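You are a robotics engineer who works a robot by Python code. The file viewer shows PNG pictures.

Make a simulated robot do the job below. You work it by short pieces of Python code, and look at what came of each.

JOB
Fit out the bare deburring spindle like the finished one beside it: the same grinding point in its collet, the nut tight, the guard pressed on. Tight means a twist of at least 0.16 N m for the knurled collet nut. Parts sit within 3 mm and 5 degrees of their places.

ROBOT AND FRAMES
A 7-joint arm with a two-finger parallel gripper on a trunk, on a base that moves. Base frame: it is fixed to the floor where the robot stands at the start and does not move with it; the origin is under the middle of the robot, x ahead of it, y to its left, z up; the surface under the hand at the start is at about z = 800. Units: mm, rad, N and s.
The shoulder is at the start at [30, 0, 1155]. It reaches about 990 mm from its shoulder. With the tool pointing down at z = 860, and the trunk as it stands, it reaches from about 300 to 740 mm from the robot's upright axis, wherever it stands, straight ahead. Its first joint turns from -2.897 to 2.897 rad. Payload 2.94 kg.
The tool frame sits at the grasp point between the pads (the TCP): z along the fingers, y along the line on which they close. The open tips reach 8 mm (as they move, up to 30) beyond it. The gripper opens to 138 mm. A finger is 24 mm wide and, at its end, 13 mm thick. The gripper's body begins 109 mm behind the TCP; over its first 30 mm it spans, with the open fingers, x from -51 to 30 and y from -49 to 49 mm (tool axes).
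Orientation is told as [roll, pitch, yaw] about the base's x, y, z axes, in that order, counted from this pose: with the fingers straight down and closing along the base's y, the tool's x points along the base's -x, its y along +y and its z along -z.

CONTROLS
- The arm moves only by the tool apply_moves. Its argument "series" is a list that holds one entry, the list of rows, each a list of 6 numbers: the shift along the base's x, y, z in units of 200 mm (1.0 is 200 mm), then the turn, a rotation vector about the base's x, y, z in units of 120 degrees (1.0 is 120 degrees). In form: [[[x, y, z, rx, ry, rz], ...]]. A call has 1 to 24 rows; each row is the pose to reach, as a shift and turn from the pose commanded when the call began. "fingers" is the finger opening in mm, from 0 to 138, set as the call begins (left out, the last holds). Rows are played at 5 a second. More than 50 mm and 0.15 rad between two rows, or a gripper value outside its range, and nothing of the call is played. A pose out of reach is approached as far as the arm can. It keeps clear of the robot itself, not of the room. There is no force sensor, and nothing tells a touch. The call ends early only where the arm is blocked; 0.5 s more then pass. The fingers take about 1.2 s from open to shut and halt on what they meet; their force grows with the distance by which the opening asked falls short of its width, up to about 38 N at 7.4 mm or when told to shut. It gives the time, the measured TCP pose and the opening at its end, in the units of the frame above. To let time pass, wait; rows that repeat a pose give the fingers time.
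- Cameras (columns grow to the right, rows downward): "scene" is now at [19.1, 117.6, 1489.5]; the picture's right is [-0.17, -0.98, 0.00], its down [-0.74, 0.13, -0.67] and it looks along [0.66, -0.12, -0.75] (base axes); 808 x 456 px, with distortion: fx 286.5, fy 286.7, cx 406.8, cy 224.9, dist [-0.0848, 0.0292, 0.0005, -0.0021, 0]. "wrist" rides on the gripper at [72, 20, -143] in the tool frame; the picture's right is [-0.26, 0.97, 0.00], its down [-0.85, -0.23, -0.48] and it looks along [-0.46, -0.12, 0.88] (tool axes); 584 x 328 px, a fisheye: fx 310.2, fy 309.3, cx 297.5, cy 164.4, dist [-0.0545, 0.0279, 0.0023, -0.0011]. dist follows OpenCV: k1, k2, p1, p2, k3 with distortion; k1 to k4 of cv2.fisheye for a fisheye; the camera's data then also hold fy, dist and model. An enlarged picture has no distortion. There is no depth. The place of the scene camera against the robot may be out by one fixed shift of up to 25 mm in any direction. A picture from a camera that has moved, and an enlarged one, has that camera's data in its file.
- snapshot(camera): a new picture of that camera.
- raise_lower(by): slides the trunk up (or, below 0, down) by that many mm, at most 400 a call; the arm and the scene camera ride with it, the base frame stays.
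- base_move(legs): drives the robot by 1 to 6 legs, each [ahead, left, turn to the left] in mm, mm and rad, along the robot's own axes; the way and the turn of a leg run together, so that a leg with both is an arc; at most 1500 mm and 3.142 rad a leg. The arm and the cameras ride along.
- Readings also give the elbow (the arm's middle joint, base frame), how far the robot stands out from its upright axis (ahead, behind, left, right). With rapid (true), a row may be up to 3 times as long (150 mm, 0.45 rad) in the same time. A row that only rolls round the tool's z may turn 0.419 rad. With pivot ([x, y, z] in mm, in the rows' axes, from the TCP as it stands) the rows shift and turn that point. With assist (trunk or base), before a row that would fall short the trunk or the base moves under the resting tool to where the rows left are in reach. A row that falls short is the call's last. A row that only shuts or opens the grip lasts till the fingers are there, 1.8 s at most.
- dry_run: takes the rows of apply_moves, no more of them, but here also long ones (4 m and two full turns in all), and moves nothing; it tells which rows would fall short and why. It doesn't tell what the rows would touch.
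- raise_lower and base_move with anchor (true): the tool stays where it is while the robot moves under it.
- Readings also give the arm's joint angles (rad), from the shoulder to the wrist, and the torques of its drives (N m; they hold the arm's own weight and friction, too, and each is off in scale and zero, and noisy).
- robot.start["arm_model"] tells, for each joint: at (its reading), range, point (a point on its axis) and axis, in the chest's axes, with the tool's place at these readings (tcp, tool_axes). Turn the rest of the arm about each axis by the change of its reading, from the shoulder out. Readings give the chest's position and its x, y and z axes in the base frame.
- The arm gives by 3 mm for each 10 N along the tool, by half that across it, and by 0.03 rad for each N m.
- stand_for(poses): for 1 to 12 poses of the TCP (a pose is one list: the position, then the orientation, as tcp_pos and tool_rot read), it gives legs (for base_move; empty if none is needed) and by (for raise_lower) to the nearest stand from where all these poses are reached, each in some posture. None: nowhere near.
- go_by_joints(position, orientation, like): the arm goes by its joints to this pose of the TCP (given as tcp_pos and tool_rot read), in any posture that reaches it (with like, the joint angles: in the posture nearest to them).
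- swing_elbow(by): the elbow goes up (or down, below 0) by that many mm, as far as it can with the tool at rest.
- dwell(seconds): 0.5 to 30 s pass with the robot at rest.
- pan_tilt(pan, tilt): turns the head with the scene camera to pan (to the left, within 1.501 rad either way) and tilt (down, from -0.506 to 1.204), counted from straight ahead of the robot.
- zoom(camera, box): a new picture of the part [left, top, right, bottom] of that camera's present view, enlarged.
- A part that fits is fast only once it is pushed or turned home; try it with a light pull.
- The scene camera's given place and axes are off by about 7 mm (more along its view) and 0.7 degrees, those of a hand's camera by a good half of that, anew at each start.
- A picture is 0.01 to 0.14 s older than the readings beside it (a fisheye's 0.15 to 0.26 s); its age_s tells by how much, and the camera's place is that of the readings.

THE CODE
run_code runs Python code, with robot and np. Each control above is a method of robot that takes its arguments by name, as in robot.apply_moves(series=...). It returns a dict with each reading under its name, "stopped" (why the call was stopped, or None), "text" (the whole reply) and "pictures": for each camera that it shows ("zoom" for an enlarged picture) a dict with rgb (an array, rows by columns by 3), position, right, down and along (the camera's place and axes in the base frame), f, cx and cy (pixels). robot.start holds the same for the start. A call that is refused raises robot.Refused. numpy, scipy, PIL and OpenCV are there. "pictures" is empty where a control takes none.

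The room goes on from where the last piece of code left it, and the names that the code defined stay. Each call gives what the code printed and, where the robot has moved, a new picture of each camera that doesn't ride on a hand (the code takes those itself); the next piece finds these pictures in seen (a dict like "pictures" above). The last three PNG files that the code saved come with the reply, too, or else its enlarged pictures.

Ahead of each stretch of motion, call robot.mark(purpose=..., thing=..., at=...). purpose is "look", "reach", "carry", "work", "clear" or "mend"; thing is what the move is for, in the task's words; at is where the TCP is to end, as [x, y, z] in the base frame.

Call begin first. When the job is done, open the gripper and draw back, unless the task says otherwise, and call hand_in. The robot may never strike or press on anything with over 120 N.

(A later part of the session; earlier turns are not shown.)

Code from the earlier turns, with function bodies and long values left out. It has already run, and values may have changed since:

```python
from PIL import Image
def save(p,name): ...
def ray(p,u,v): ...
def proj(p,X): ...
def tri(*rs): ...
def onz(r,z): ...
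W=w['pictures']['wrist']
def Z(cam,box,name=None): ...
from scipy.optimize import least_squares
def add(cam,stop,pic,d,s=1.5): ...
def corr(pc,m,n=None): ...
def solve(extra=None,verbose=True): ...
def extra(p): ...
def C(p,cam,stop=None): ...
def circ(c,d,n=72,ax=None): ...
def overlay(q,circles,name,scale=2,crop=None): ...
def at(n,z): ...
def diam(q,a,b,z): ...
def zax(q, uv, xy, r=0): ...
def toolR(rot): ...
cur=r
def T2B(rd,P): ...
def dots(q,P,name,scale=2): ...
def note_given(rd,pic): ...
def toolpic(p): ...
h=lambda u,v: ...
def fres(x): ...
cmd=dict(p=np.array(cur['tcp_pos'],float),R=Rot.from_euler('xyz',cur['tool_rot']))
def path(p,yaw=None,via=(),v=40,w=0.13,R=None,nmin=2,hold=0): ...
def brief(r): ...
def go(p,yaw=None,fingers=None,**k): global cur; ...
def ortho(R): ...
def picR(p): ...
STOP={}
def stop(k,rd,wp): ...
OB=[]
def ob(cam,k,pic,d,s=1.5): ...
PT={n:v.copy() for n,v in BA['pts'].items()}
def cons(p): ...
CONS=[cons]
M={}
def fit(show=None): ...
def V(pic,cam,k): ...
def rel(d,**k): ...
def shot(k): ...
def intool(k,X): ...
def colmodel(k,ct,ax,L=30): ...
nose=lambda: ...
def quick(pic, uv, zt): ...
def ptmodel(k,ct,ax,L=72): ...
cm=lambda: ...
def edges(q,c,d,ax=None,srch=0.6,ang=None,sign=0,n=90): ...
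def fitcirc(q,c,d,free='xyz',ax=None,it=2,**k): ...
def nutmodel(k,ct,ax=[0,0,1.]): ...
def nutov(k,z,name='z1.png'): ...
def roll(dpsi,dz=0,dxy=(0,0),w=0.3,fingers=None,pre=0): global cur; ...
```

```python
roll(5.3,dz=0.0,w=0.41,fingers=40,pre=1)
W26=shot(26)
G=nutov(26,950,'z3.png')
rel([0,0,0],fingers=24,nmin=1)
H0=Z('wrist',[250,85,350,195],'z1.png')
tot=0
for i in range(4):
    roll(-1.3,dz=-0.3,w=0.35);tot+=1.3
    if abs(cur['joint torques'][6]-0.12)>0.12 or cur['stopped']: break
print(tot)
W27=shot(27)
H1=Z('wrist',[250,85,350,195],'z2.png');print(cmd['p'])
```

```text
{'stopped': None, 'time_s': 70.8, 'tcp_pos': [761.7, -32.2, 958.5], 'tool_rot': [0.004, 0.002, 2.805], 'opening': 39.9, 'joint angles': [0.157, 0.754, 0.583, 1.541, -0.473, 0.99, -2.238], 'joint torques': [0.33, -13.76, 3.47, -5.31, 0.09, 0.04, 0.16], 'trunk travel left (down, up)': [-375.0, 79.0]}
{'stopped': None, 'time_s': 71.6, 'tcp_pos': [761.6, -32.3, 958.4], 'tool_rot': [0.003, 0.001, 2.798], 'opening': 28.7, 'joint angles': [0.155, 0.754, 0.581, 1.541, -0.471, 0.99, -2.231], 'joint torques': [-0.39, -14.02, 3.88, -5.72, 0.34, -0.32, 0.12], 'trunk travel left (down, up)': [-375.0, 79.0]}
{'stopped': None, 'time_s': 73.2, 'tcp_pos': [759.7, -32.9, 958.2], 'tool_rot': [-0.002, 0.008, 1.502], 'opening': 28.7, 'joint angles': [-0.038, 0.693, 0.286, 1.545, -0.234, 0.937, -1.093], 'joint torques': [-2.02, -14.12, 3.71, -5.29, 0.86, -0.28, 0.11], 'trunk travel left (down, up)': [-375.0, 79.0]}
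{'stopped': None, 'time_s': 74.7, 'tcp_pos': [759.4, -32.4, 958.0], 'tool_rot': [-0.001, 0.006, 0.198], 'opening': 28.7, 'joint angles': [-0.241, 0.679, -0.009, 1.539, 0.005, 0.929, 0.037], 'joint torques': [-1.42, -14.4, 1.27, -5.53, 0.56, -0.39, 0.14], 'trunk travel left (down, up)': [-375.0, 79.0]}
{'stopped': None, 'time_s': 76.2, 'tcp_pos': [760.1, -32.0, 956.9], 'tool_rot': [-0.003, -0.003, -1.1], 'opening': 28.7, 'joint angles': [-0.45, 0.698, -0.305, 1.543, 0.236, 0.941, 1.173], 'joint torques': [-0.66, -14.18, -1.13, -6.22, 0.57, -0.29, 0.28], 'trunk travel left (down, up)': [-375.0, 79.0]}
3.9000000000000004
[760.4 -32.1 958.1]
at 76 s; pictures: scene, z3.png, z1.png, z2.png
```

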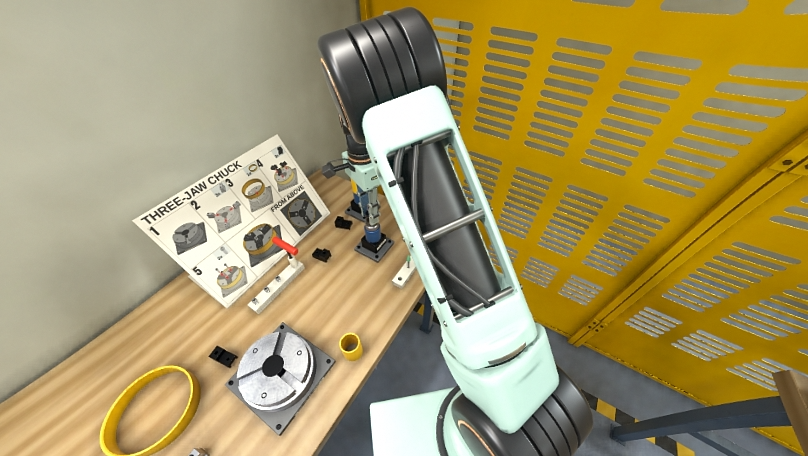

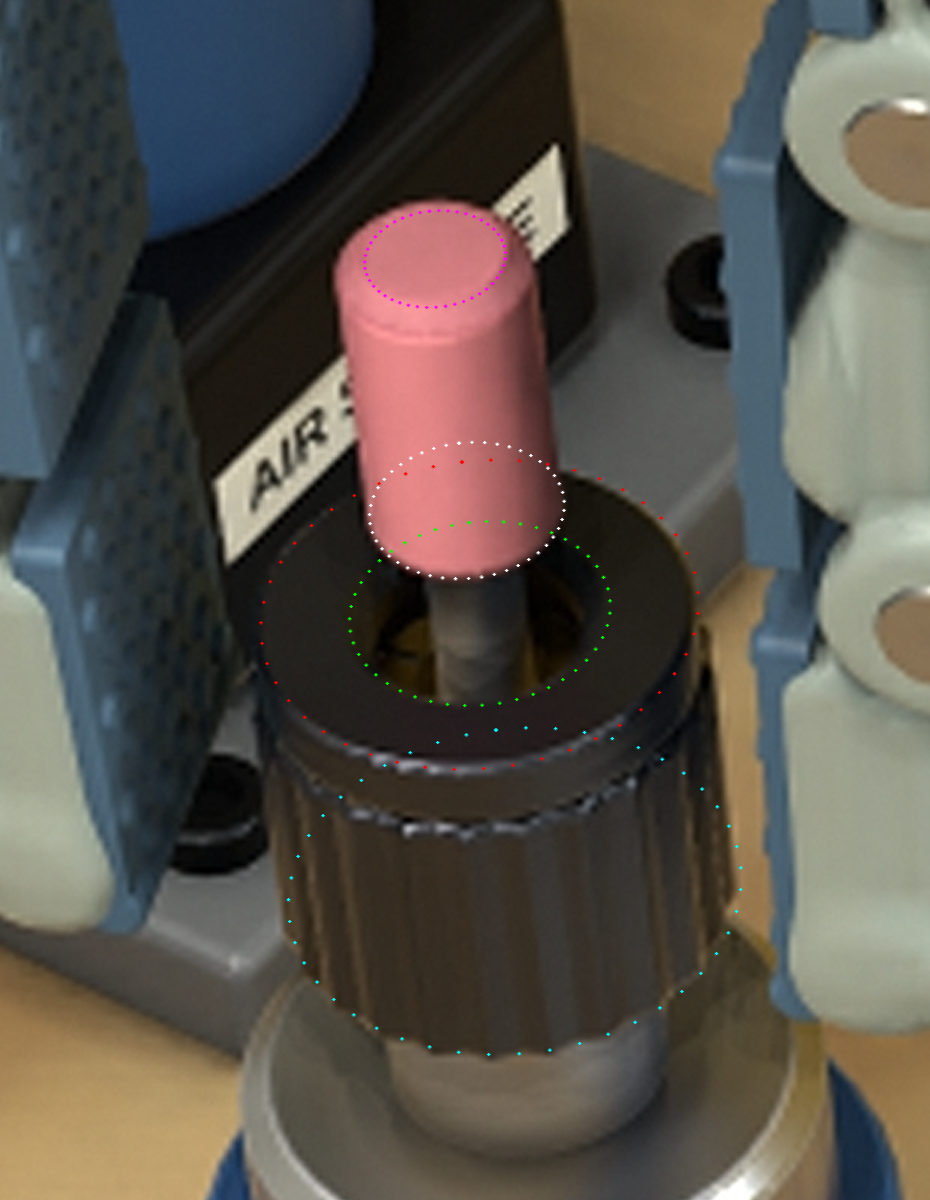

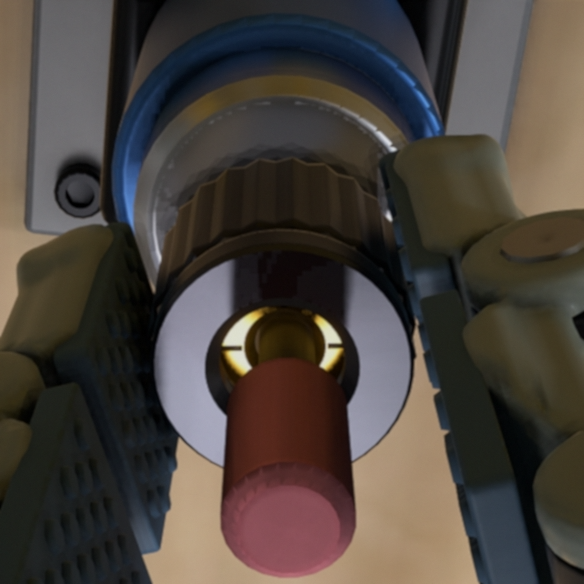

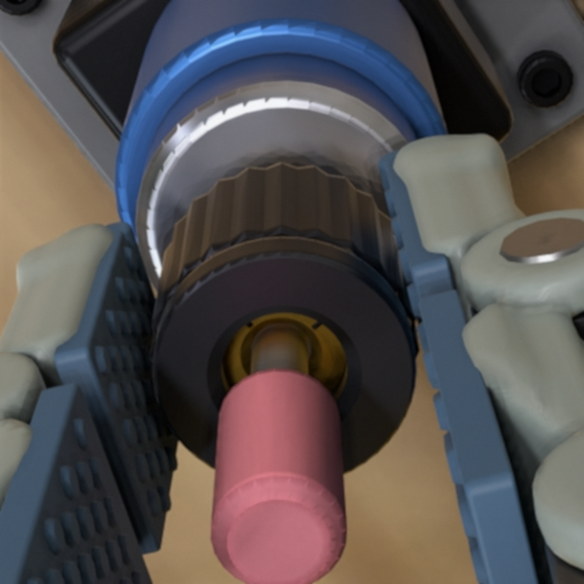

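```python
rel([0,0,0],fingers=0,nmin=1)
H0=Z('wrist',[250,85,350,195],'z1.png')
roll(-0.25,w=0.08)
W28=shot(28)
H1=Z('wrist',[250,85,350,195],'z2.png')
```

```text
{'stopped': None, 'time_s': 76.8, 'tcp_pos': [760.2, -32.1, 956.9], 'tool_rot': [-0.003, -0.001, -1.099], 'opening': 28.7, 'joint angles': [-0.447, 0.696, -0.304, 1.545, 0.241, 0.941, 1.168], 'joint torques': [-0.39, -14.38, -1.28, -5.81, 0.03, 0.03, 0.15], 'trunk travel left (down, up)': [-375.0, 79.0]}
{'stopped': None, 'time_s': 78.3, 'tcp_pos': [760.6, -32.3, 956.8], 'tool_rot': [-0.001, 0.006, -1.34], 'opening': 28.7, 'joint angles': [-0.476, 0.705, -0.354, 1.543, 0.288, 0.946, 1.372], 'joint torques': [0.91, -13.27, -2.42, -4.02, -0.05, 0.26, 0.41], 'trunk travel left (down, up)': [-375.0, 79.0]}
at 78 s; pictures: scene, z1.png, z2.png
```

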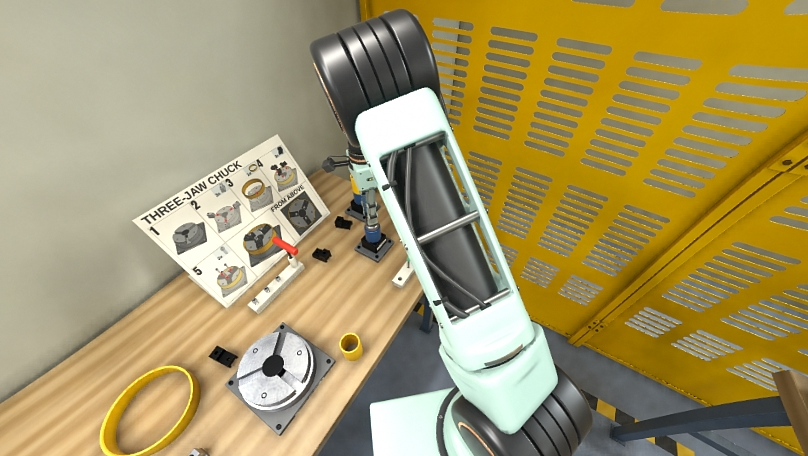

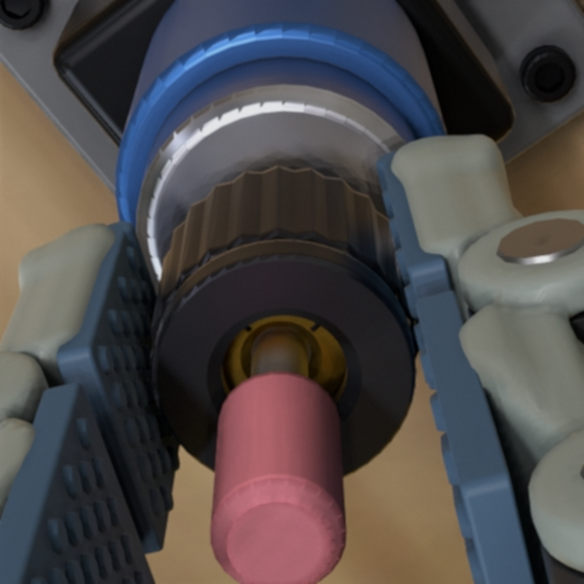

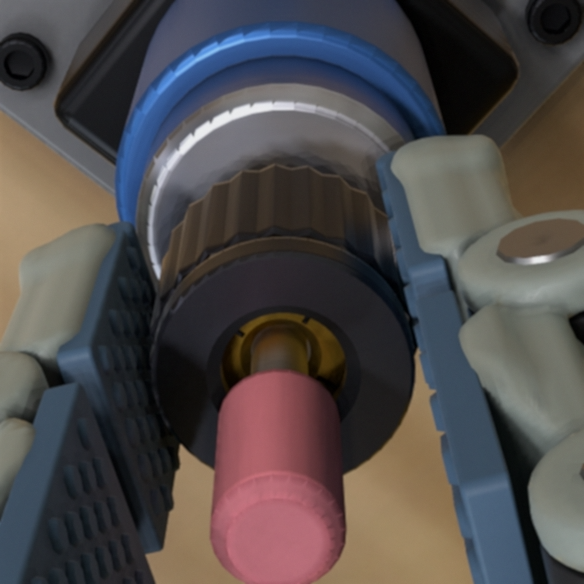

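```python
roll(-0.1,w=0.06)
W29=shot(29)
H2=Z('wrist',[250,85,350,195],'z2.png')
```

```text
{'stopped': None, 'time_s': 78.9, 'tcp_pos': [760.6, -32.1, 957.4], 'tool_rot': [-0.003, 0.001, -1.438], 'opening': 28.7, 'joint angles': [-0.494, 0.709, -0.379, 1.543, 0.304, 0.949, 1.461], 'joint torques': [0.39, -12.68, -2.14, -3.96, -0.14, 0.35, 0.38], 'trunk travel left (down, up)': [-375.0, 79.0]}
at 79 s; pictures: scene, z2.png
```

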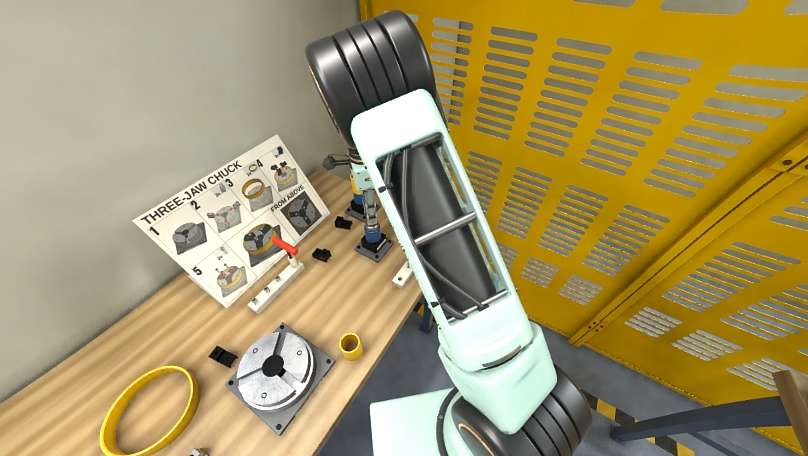

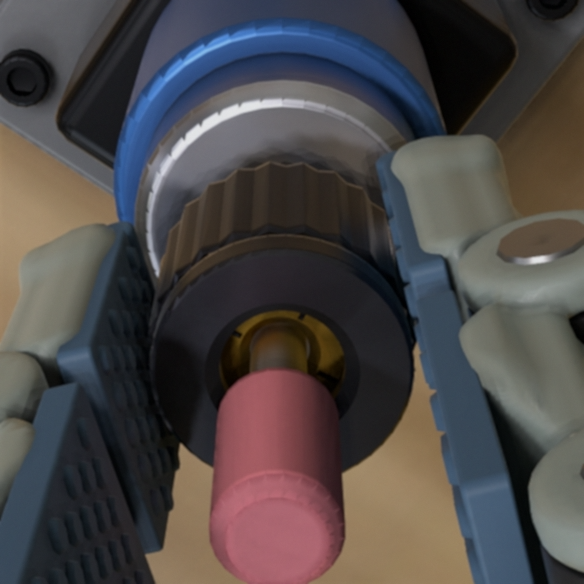

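```python
robot.mark(purpose='clear',thing='collet nut',at=[760,-32,1030])
rel([0,0,0],fingers=64,nmin=1)
print(onz(ray(V(W,'wrist',0),400,27),865),PT['guard'])
p0=cmd['p'].copy()
kw=dict(via=[p0+[0,0,95],[600,8,1045],[449,49,975]],v=38,w=0.14)
rows,_,_=path([448.5,49,903],-0.3,**kw);print(len(rows));print((np.array(rows)[:,:3]*200+p0).round(0))
rows2=rows+[list(np.array(rows[-1])+[0,0,-44/200,0,0,0])]
print(robot.dry_run(series=[rows2])['text'])
```

```text
{'stopped': None, 'time_s': 79.7, 'tcp_pos': [759.6, -32.0, 956.5], 'tool_rot': [-0.003, 0.002, -1.447], 'opening': 64.0, 'joint angles': [-0.496, 0.71, -0.38, 1.545, 0.305, 0.948, 1.47], 'joint torques': [0.24, -14.47, -1.93, -5.64, 0.03, 0.04, 0.14], 'trunk travel left (down, up)': [-375.0, 79.0]}
[422.5 211.3 865. ] [448.9183  48.7508 859.5007]
14
[[ 760.  -32.  973.]
 [ 760.  -32. 1003.]
 [ 747.  -29. 1036.]
 [ 712.  -20. 1048.]
 [ 676.  -11. 1049.]
 [ 640.   -2. 1045.]
 [ 604.    7. 1038.]
 [ 569.   17. 1028.]
 [ 534.   26. 1015.]
 [ 502.   35.  998.]
 [ 471.   43.  978.]
 [ 450.   49.  948.]
 [ 449.   49.  918.]
 [ 448.   49.  903.]]
every row is in reach
at 80 s; pictures: scene
```

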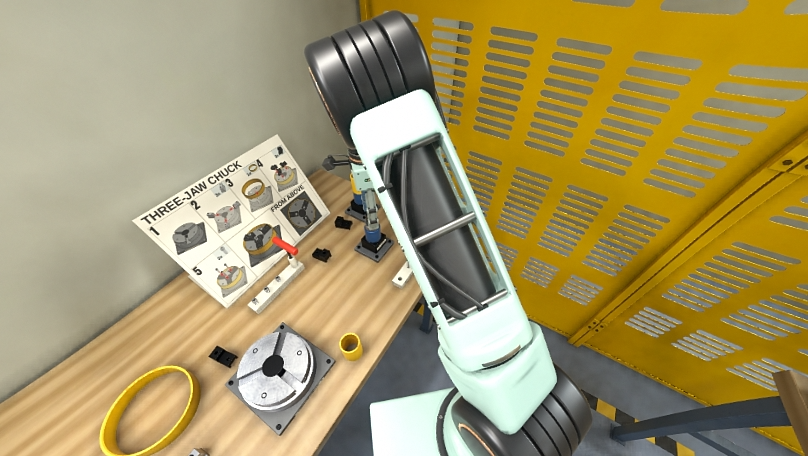

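```python
robot.mark(purpose='reach',thing='guard',at=[449,49,859])
go([448.5,49,903],-0.3,**kw)
W30=shot(30)
Image.fromarray(W30['rgb']).resize((1168,656),Image.LANCZOS).save('s.png')
H1=Z('wrist',[235,55,365,195],'z1.png');H2=Z('scene',[335,160,395,245],'z2.png')
```

```text
{'stopped': None, 'time_s': 82.9, 'tcp_pos': [448.0, 47.9, 902.5], 'tool_rot': [-0.006, 0.003, -0.296], 'opening': 63.7, 'joint angles': [-0.803, 0.318, -0.058, 2.442, 0.049, 0.389, 1.002], 'joint torques': [0.52, -8.39, 0.42, -2.52, 0.07, -0.08, 0.06], 'trunk travel left (down, up)': [-375.0, 79.0]}
at 83 s; pictures: scene, s.png, z1.png, z2.png
```

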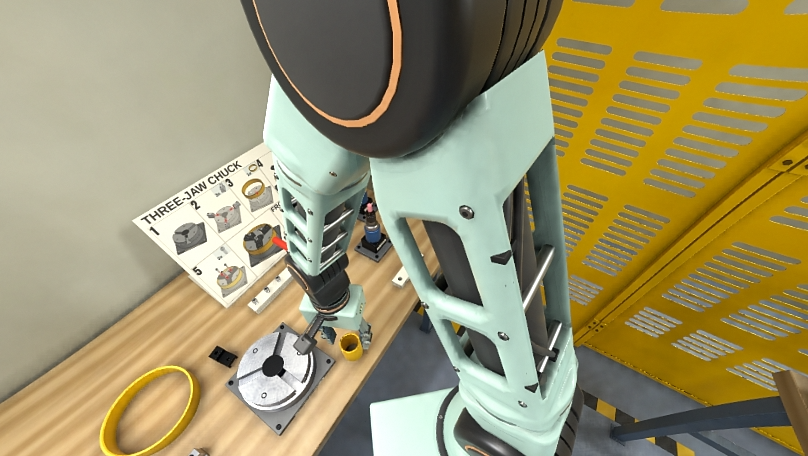

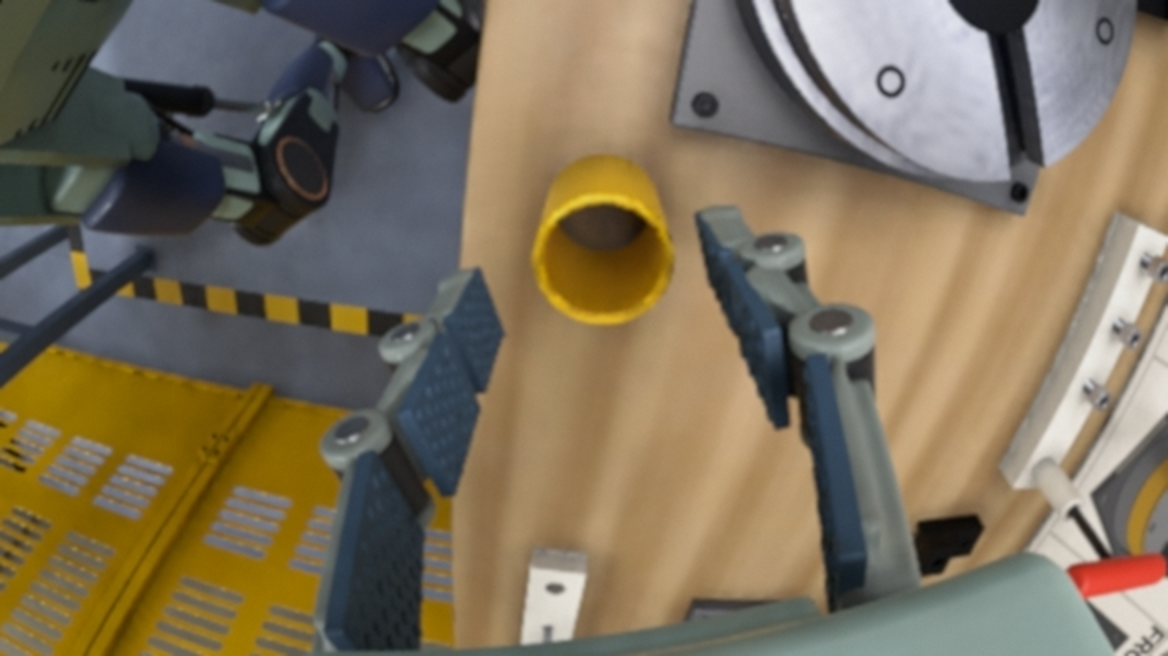

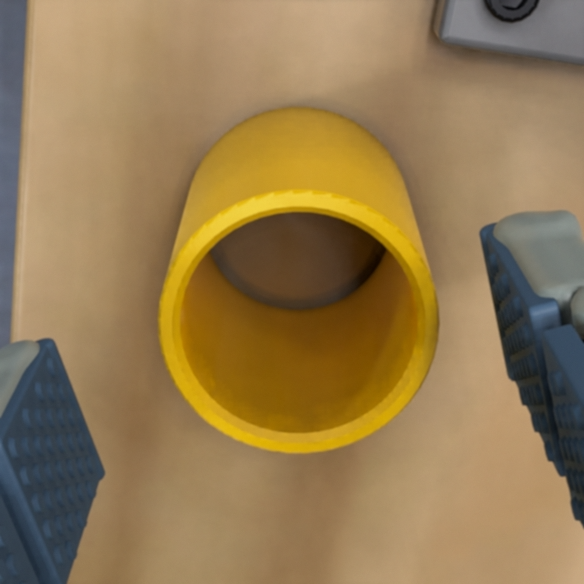

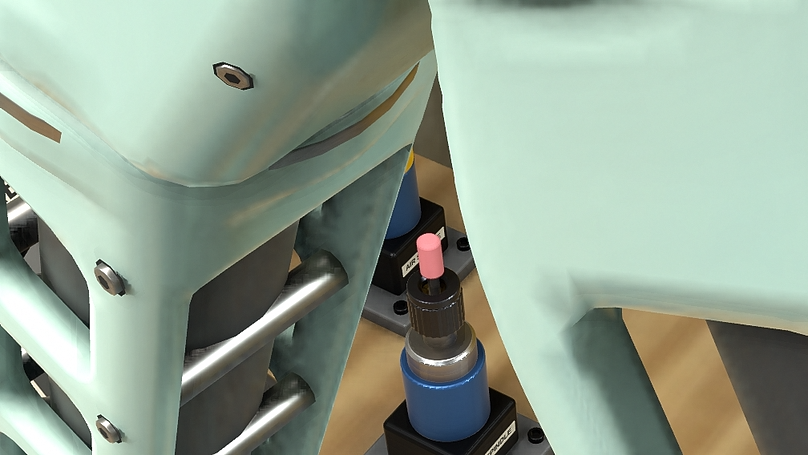

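```python
G=nutov(30,949.6,'z1.png')
q=V(H1,'tool',0)
c=fitcirc(q,quick(H1,(298,321),43.5),46,free='d',srch=1.0,ang=[(0,180)]);print(c)
c=fitcirc(q,quick(H1,(298,321),43.5),46,srch=1.0,ang=[(0,180)]);print(c)
g=quick(H1,(298,319),43)
overlay(q,[(g,44.5),(g,41),(g+[0,0,1.3],38.4),(g+[0,0,60],46),(g+[0,0,58.7],38.4)],'z2.png',scale=3,crop=(140,90,460,470))
print(g)
```

```text
(array([-2.1 ,  2.09, 43.5 ]), np.float64(45.482), 45, 0.053)
(array([-2.94,  1.89, 45.61]), 46, 45, 0.052)
[-0.19  2.44 43.  ]
at 83 s; pictures: z1.png, z2.png
```

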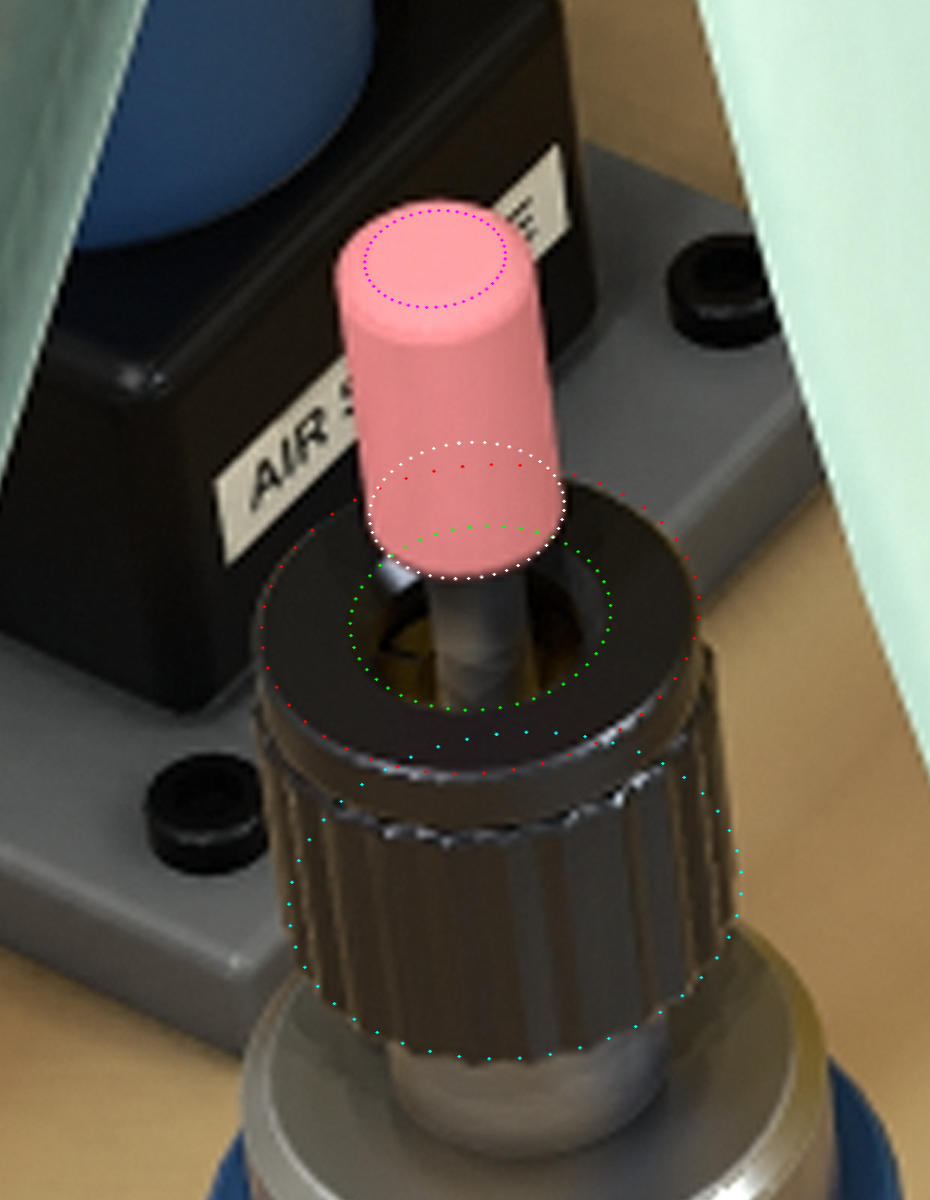

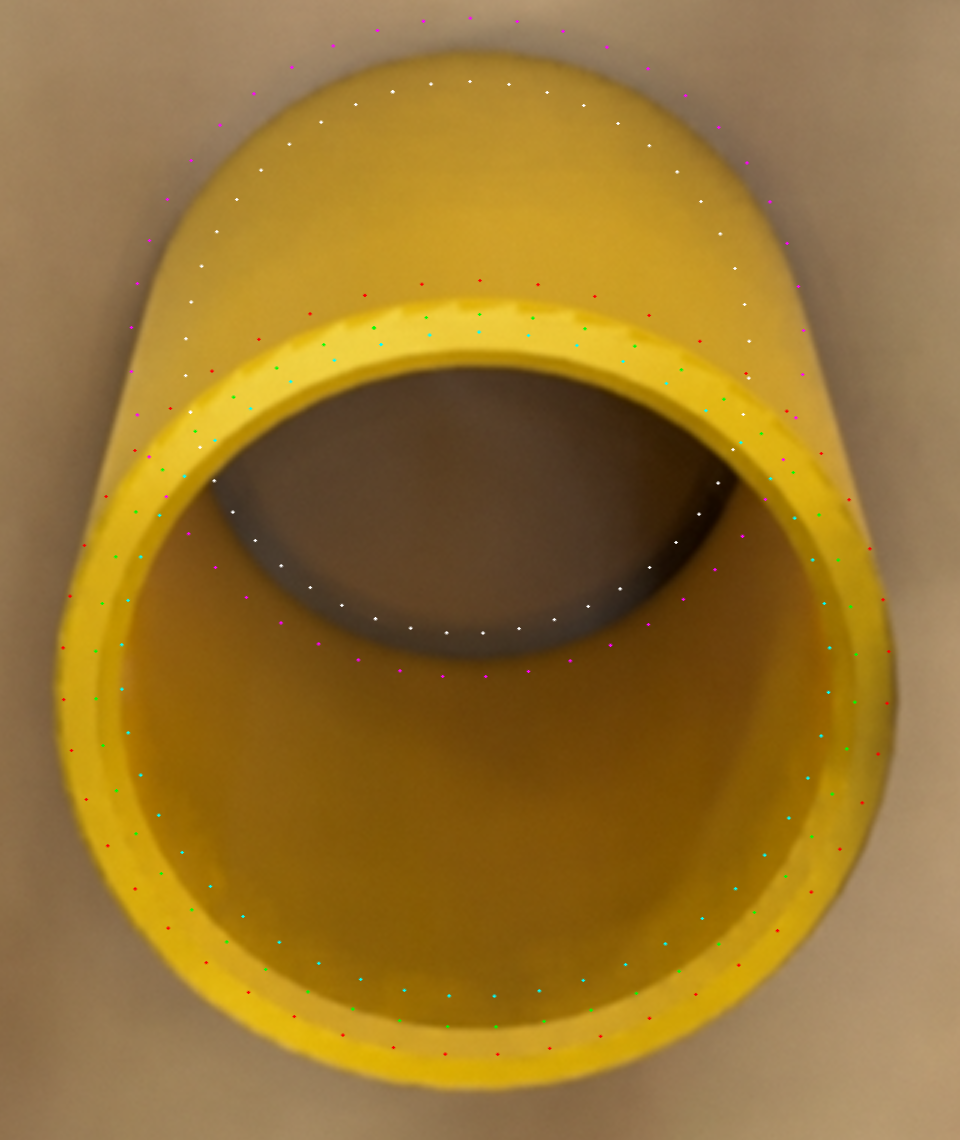

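```python
p0=cmd['p'].copy()
go(p0+[2.1,0.9,-43.5],via=[p0+[2.1,0.9,-12]],v=16)
W31=shot(31)
H1=Z('wrist',[225,80,375,235],'z1.png')
q=V(H1,'tool',0)
print(fitcirc(q,[0,0,0.5],45.5,free='d',srch=2.0,ang=[(20,160)]))
```

```text
{'stopped': None, 'time_s': 84.1, 'tcp_pos': [449.4, 50.6, 857.0], 'tool_rot': [-0.003, 0.004, -0.298], 'opening': 64.1, 'joint angles': [-0.784, 0.469, -0.035, 2.429, 0.07, 0.248, 0.986], 'joint torques': [0.59, -9.08, 0.27, -1.37, 0.01, -0.05, 0.05], 'trunk travel left (down, up)': [-375.0, 79.0]}
(array([0.46, 1.22, 0.5 ]), np.float64(45.86), 33, 0.266)
at 84 s; pictures: scene, z1.png
```

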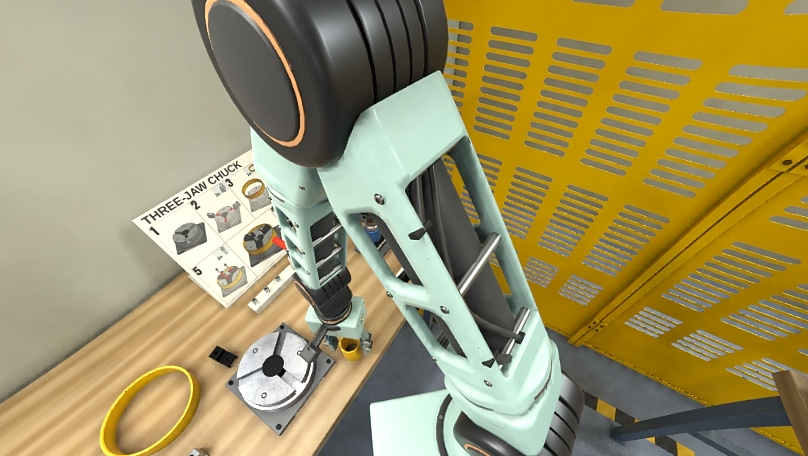

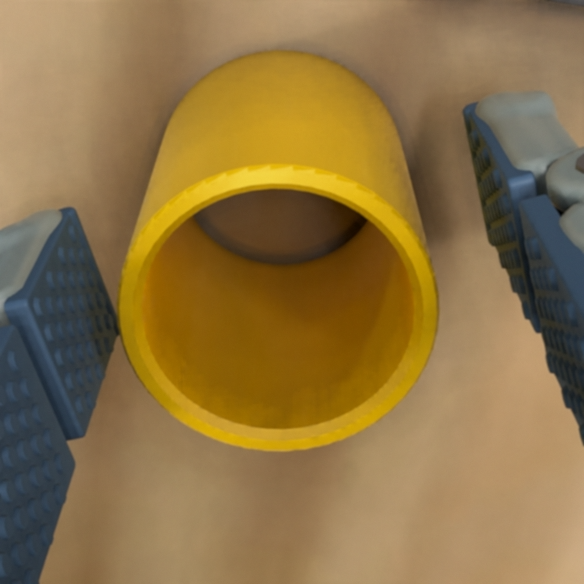

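```python
rel([0.2,0.5,0],fingers=0,nmin=1,hold=2)
assert 42<cur['opening']<47
H0=Z('wrist',[225,80,375,235],'z3.png')
robot.mark(purpose='carry',thing='guard',at=[760.5,-32.6,953])
p0=cmd['p'].copy()
kw=dict(via=[p0+[0,0,110],[590,12,1060],[759.5,-32.6,1090]],v=34)
rows,_,_=path([759.5,-32.6,1018],**kw);print(len(rows));print((np.array(rows)[:,:3]*200+p0).round(0))
print(robot.dry_run(series=[rows])['text'])
```

```text
{'stopped': None, 'time_s': 85.2, 'tcp_pos': [449.6, 50.7, 856.8], 'tool_rot': [-0.003, 0.004, -0.298], 'opening': 45.1, 'joint angles': [-0.784, 0.469, -0.035, 2.429, 0.07, 0.246, 0.986], 'joint torques': [0.16, -8.97, 0.09, -1.81, -0.01, 0.05, 0.09], 'trunk travel left (down, up)': [-375.0, 79.0]}
17
[[ 451.   50.  872.]
 [ 451.   50.  898.]
 [ 452.   50.  930.]
 [ 463.   47.  960.]
 [ 483.   42.  985.]
 [ 506.   35. 1005.]
 [ 532.   28. 1022.]
 [ 560.   20. 1037.]
 [ 588.   13. 1050.]
 [ 617.    5. 1061.]
 [ 647.   -3. 1069.]
 [ 677.  -11. 1075.]
 [ 708.  -19. 1079.]
 [ 739.  -27. 1077.]
 [ 760.  -33. 1056.]
 [ 760.  -33. 1031.]
 [ 760.  -33. 1018.]]
every row is in reach
at 85 s; pictures: scene, z3.png
```

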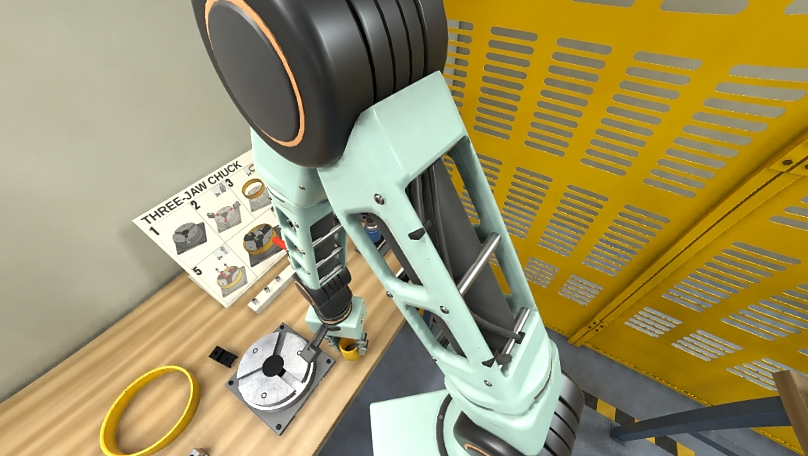

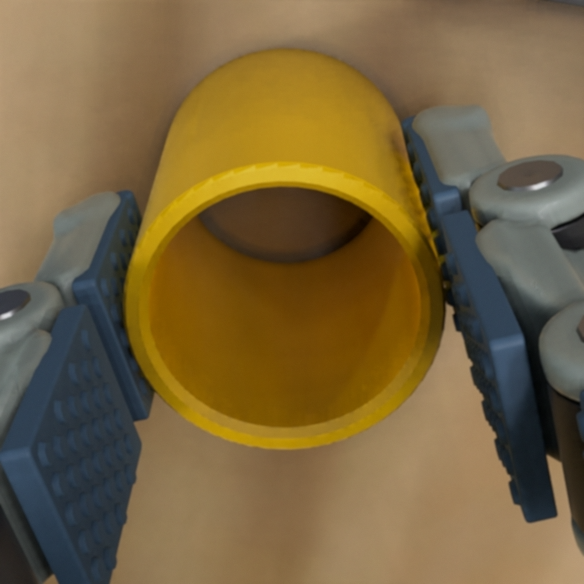

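```python
go([759.5,-32.6,1018],**kw)
W32=shot(32)
H1=Z('wrist',[225,45,375,235],'z1.png');H2=Z('scene',[343,178,393,240],'z2.png')
```

```text
{'stopped': None, 'time_s': 89.1, 'tcp_pos': [758.7, -29.4, 1016.6], 'tool_rot': [0.001, 0.0, -0.299], 'opening': 45.1, 'joint angles': [-0.403, 0.607, -0.241, 1.497, 0.159, 1.054, 0.428], 'joint torques': [0.17, -14.09, -0.84, -5.43, 0.06, 0.0, 0.08], 'trunk travel left (down, up)': [-375.0, 79.0]}
at 89 s; pictures: scene, z1.png, z2.png
```

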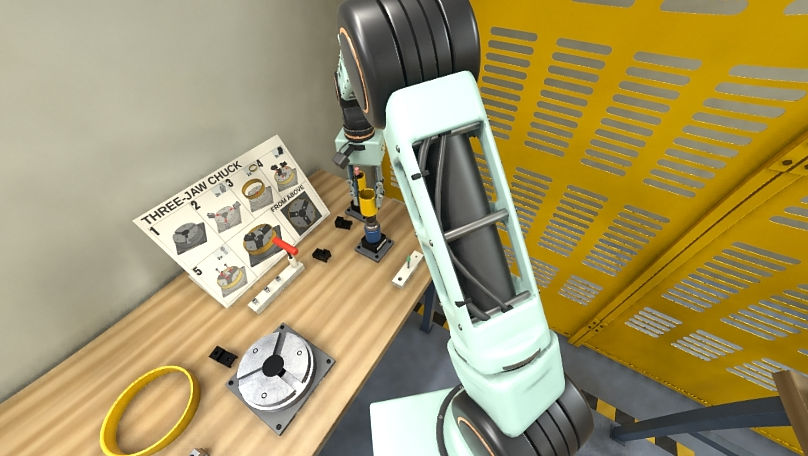

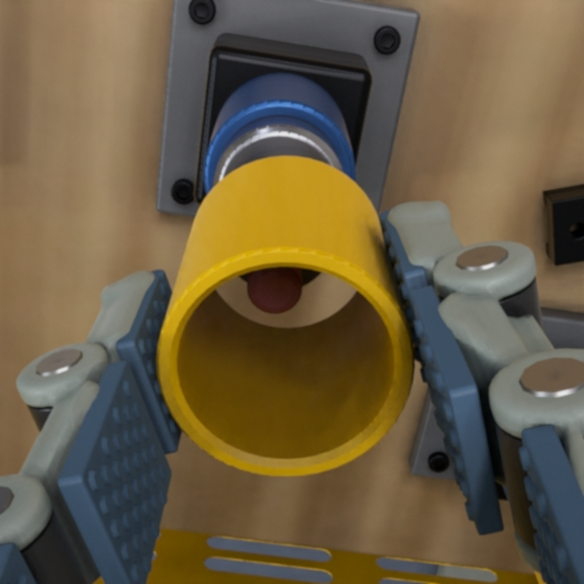

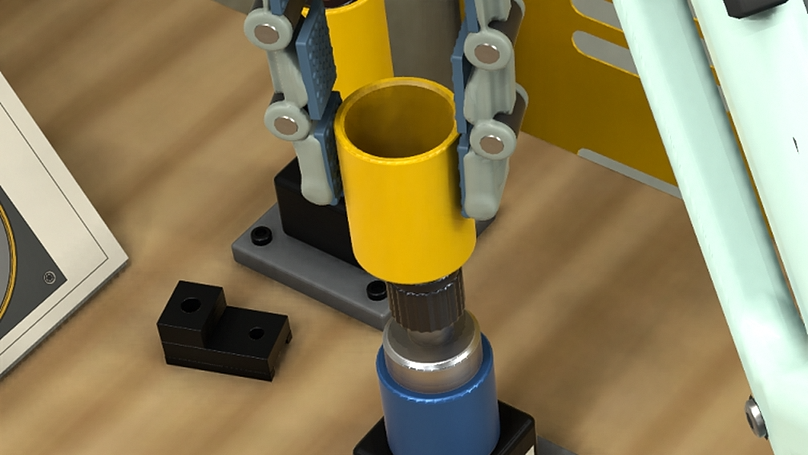

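```python
for k in [k for k in STOP if k not in {o[1] for o in OB}]:
    if k!=32: del STOP[k]
M.pop('x')
ob('wrist',32,H1,dict(sa=(202,10),sb=(387,40),sc=(183,192),sc2=(439,462)),1.0)
PT['ptopS']=np.r_[PT['sp'][:2],980.8];ob('wrist',32,H1,dict(ptopS=(274.5,289)),2)
CONS.append(lambda p:list((p['ptopS']-np.r_[p['sp'][:2],980.8])/.3))
PT['@g']=np.array([0,0,-1.]);ob('wrist',32,H1,{'@g':(286,357)},1.5);ob('scene',32,H2,{'@g':(399,118)},1.5)
fit(['sp','@g']);print(intool(32,np.r_[PT['sp'][:2],907]),intool(32,PT['ptopS']))
def gmodel(k,ct,ax=[0,0,1.]):
    tp,tR=M['T'][k];a=tR@np.array(ax);c=tp+tR@ct
    return [(c,41,a),(c+0.7*a,45.5,a),(c+59.3*a,45.5,a),(c+58.6*a,38.4,a)]
sm=lambda:[(np.r_[PT['sp'][:2],906],38),(np.r_[PT['sp'][:2],893],45)]
overlay(V(H1,'wrist',32),gmodel(32,PT['@g'])+sm(),'z1.png',scale=3,crop=(140,80,440,490))
overlay(V(H2,'scene',32),gmodel(32,PT['@g'])+sm(),'z2.png',scale=3,crop=(290,60,540,430))
```

```text
rms 0.51 wp [  70.99   19.35 -140.94] rot [ 0.0006 -0.0018 -0.0027]
tool 32 [ 759.6   -30.45 1016.62] [ 0.0009  0.0008 -0.299 ] cmd [ 759.5  -32.6 1018. ]
sp [760.1  -32.72 935.05]
@g [ 1.65  0.53 -2.69]
[ -1.23  -2.13 109.62] [-1.05 -2.21 35.85]
at 89 s; pictures: z1.png, z2.png
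```

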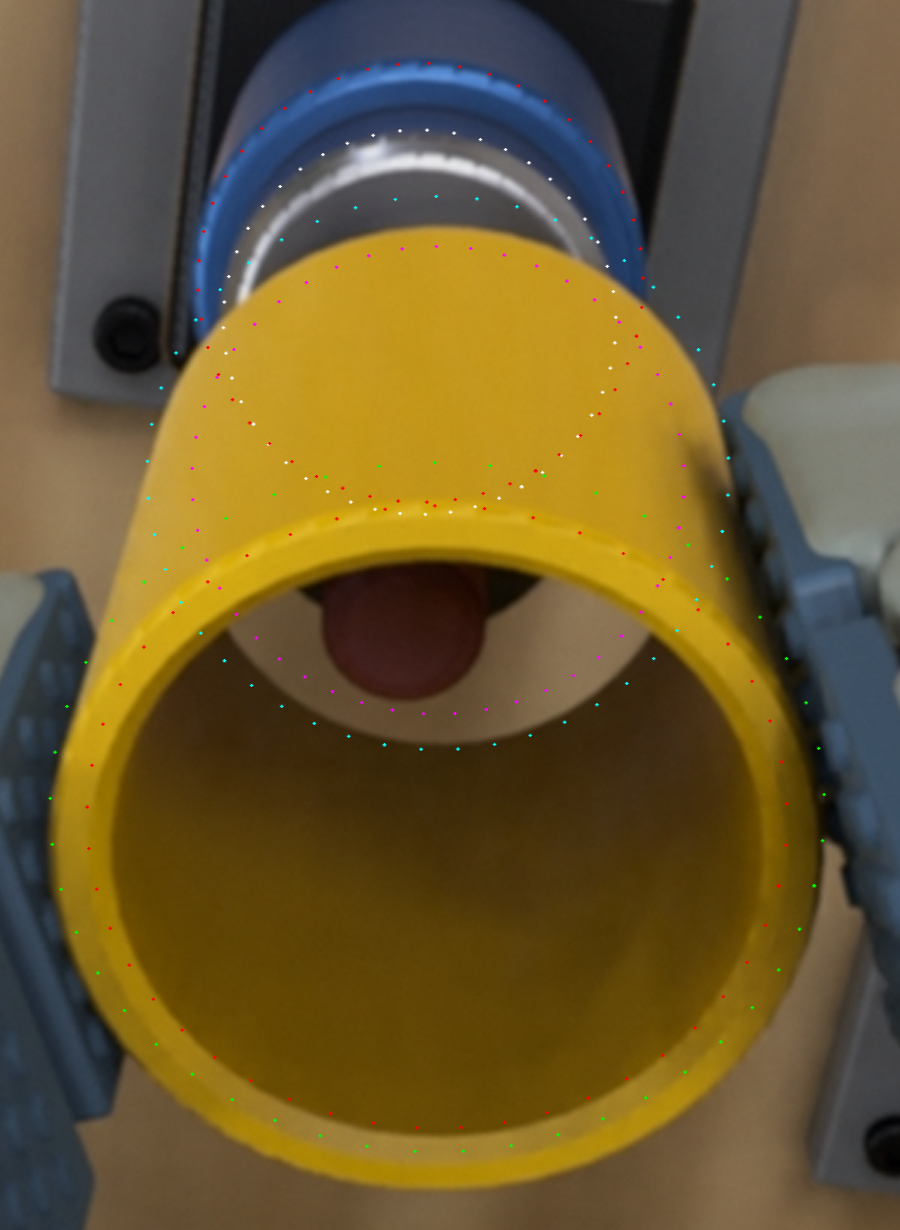

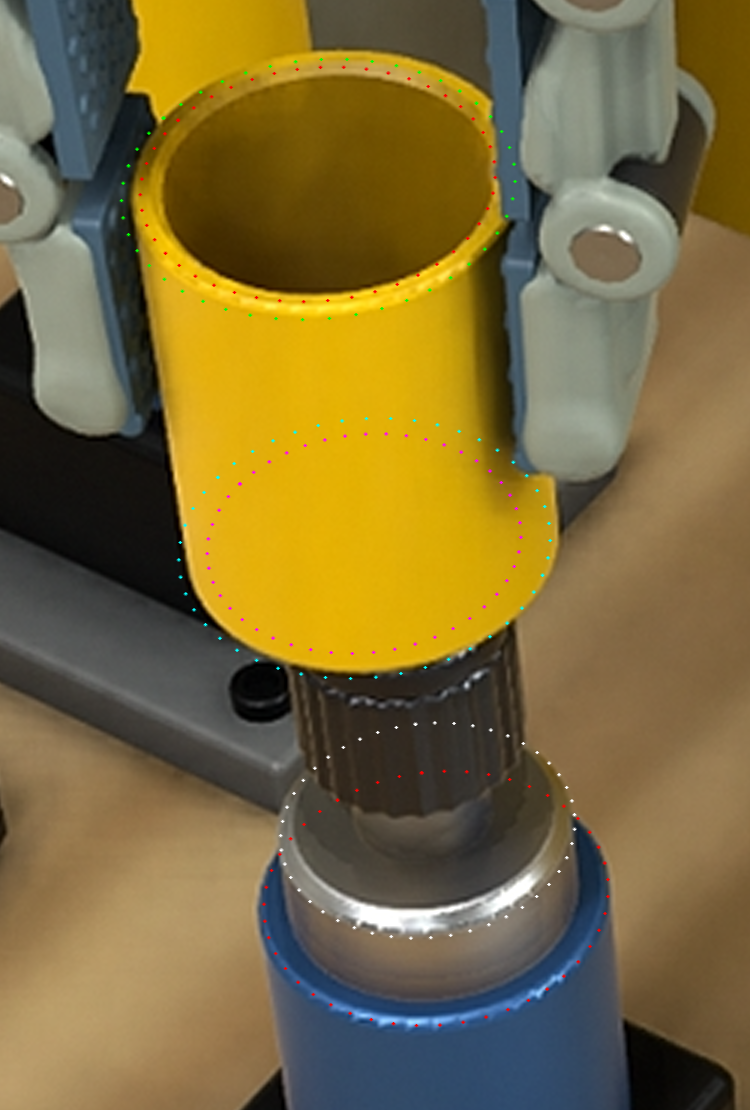

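```python
OB[:]=[o for o in OB if o[3]!='@g'];del PT['@g']
def fitguard(k,wp,sp_,x0):
    qw,qs=V(wp,'wrist',k),V(sp_,'scene',k);tp,tR=M['T'][k];x=np.array(x0,float)
    spec=[(qw,0.7,45.2,[(20,160)]),(qw,1.4,38.2,[(215,325)]),(qw,59.3,45.2,[(200,340)]),(qw,58.6,38.2,[(50,130)]),(qs,59.3,45.2,[(0,50),(130,180)]),(qs,0.4,44.8,[(190,240),(285,320)])]
    def geo(x,h_):
        a=np.array([x[3],x[4],1]);a=tR@a/np.linalg.norm(a);return tp+tR@x[:3]+h_*a,a
    for it,sr in enumerate((1.2,0.7,0.5)):
        EE=[]
        for q,h_,d,ang in spec:
            c,a=geo(x,h_);E=edges(q,c,d,ax=a,srch=sr,ang=ang,n=120);EE.append((np.array(q['position']),np.array([ray(q,*e)[1] for e in E]),h_,d))
        def f(x):
            r=[]
            for o,D,h_,d in EE:
                if not len(D): continue
                c,a=geo(x,h_);X=o+D*(((c-o)@a)/(D@a))[:,None];r+=list(np.linalg.norm(X-c,axis=1)-(d+x[5])/2)
            return r
        s=least_squares(f,x,loss='cauchy',f_scale=.2,x_scale=[1,1,1,.02,.02,1]);x=s.x
    print(x.round(3),np.median(np.abs(s.fun)).round(2),[len(e[1]) for e in EE]);return x
gx=fitguard(32,H1,H2,[-0.6,0.1,-2.2,0,0,0])
overlay(V(H1,'wrist',32),gmodel(32,gx[:3],[gx[3],gx[4],1])+sm(),'z1.png',scale=3,crop=(140,80,440,490))
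overlay(V(H2,'scene',32),gmodel(32,gx[:3],[gx[3],gx[4],1])+sm(),'z2.png',scale=3,crop=(290,60,540,430))
tp,tR=M['T'][32];bot=tp+tR@(gx[:3]+60*np.array([gx[3],gx[4],1]));print(bot,PT['sp'][:2]-bot[:2])
```

```text
[-1.376 -0.352 -1.548  0.004  0.007  0.73 ] 0.08 [14, 13, 22, 8, 16, 23]
[760.71   -30.6405 958.1662] [-0.6137 -2.0778]
at 89 s; pictures: z1.png, z2.png
```

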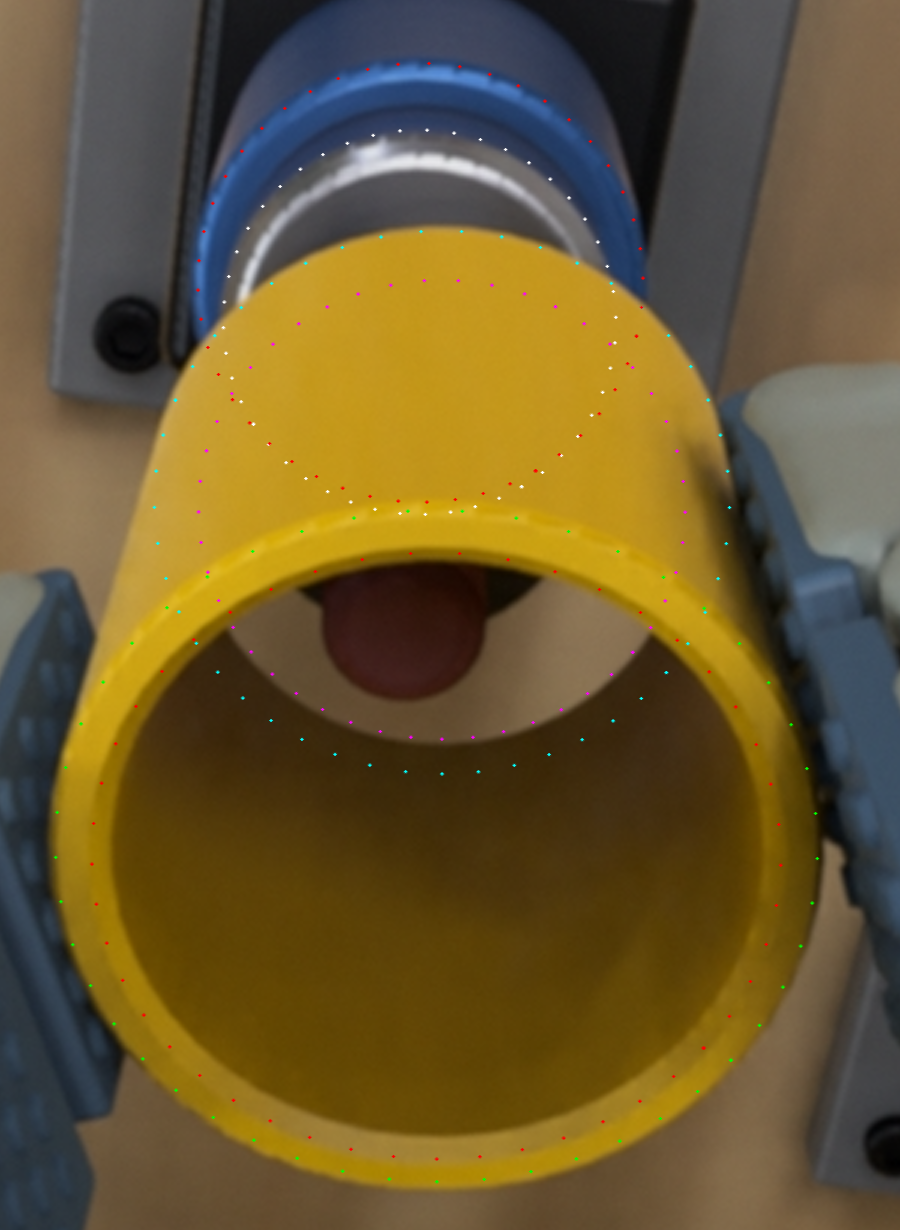

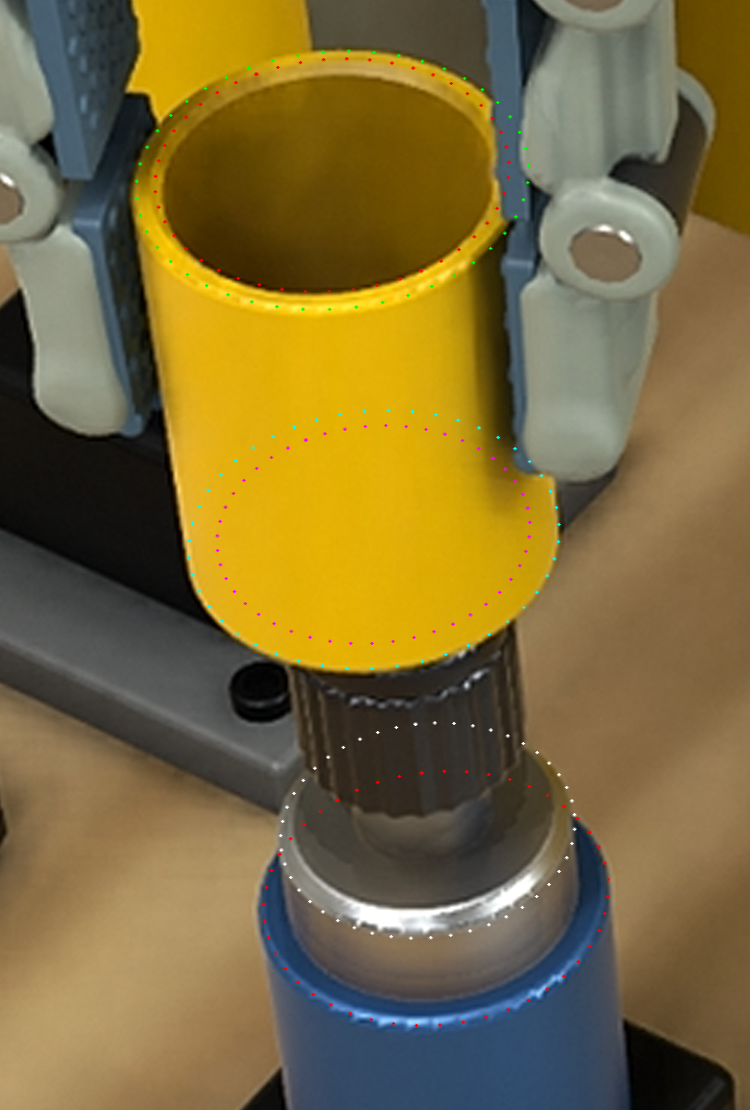

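```python
p0=cmd['p'].copy()
go(p0+[-0.5,-1.3,-48],via=[p0+[-0.5,-1.3,-6]],v=14)
W33=shot(33)
H1=Z('wrist',[225,55,375,235]);H2=Z('scene',[347,190,393,246])
M['T'][33]=(M['T'][32][0]+[-0.6,-2.1,-48],M['T'][32][1])
overlay(V(H1,'wrist',33),gmodel(33,gx[:3],[gx[3],gx[4],1])+sm(),'z1.png',scale=3,crop=(120,40,460,490))
overlay(V(H2,'scene',33),gmodel(33,gx[:3],[gx[3],gx[4],1])+sm(),'z2.png',scale=3,crop=(270,60,540,430))
```

```text
{'stopped': None, 'time_s': 90.6, 'tcp_pos': [758.8, -33.4, 969.8], 'tool_rot': [-0.001, 0.002, -0.299], 'opening': 45.1, 'joint angles': [-0.389, 0.667, -0.227, 1.541, 0.173, 0.953, 0.41], 'joint torques': [-0.01, -14.59, -1.15, -5.32, 0.01, -0.03, 0.09], 'trunk travel left (down, up)': [-375.0, 79.0]}
at 91 s; pictures: scene, z1.png, z2.png
```

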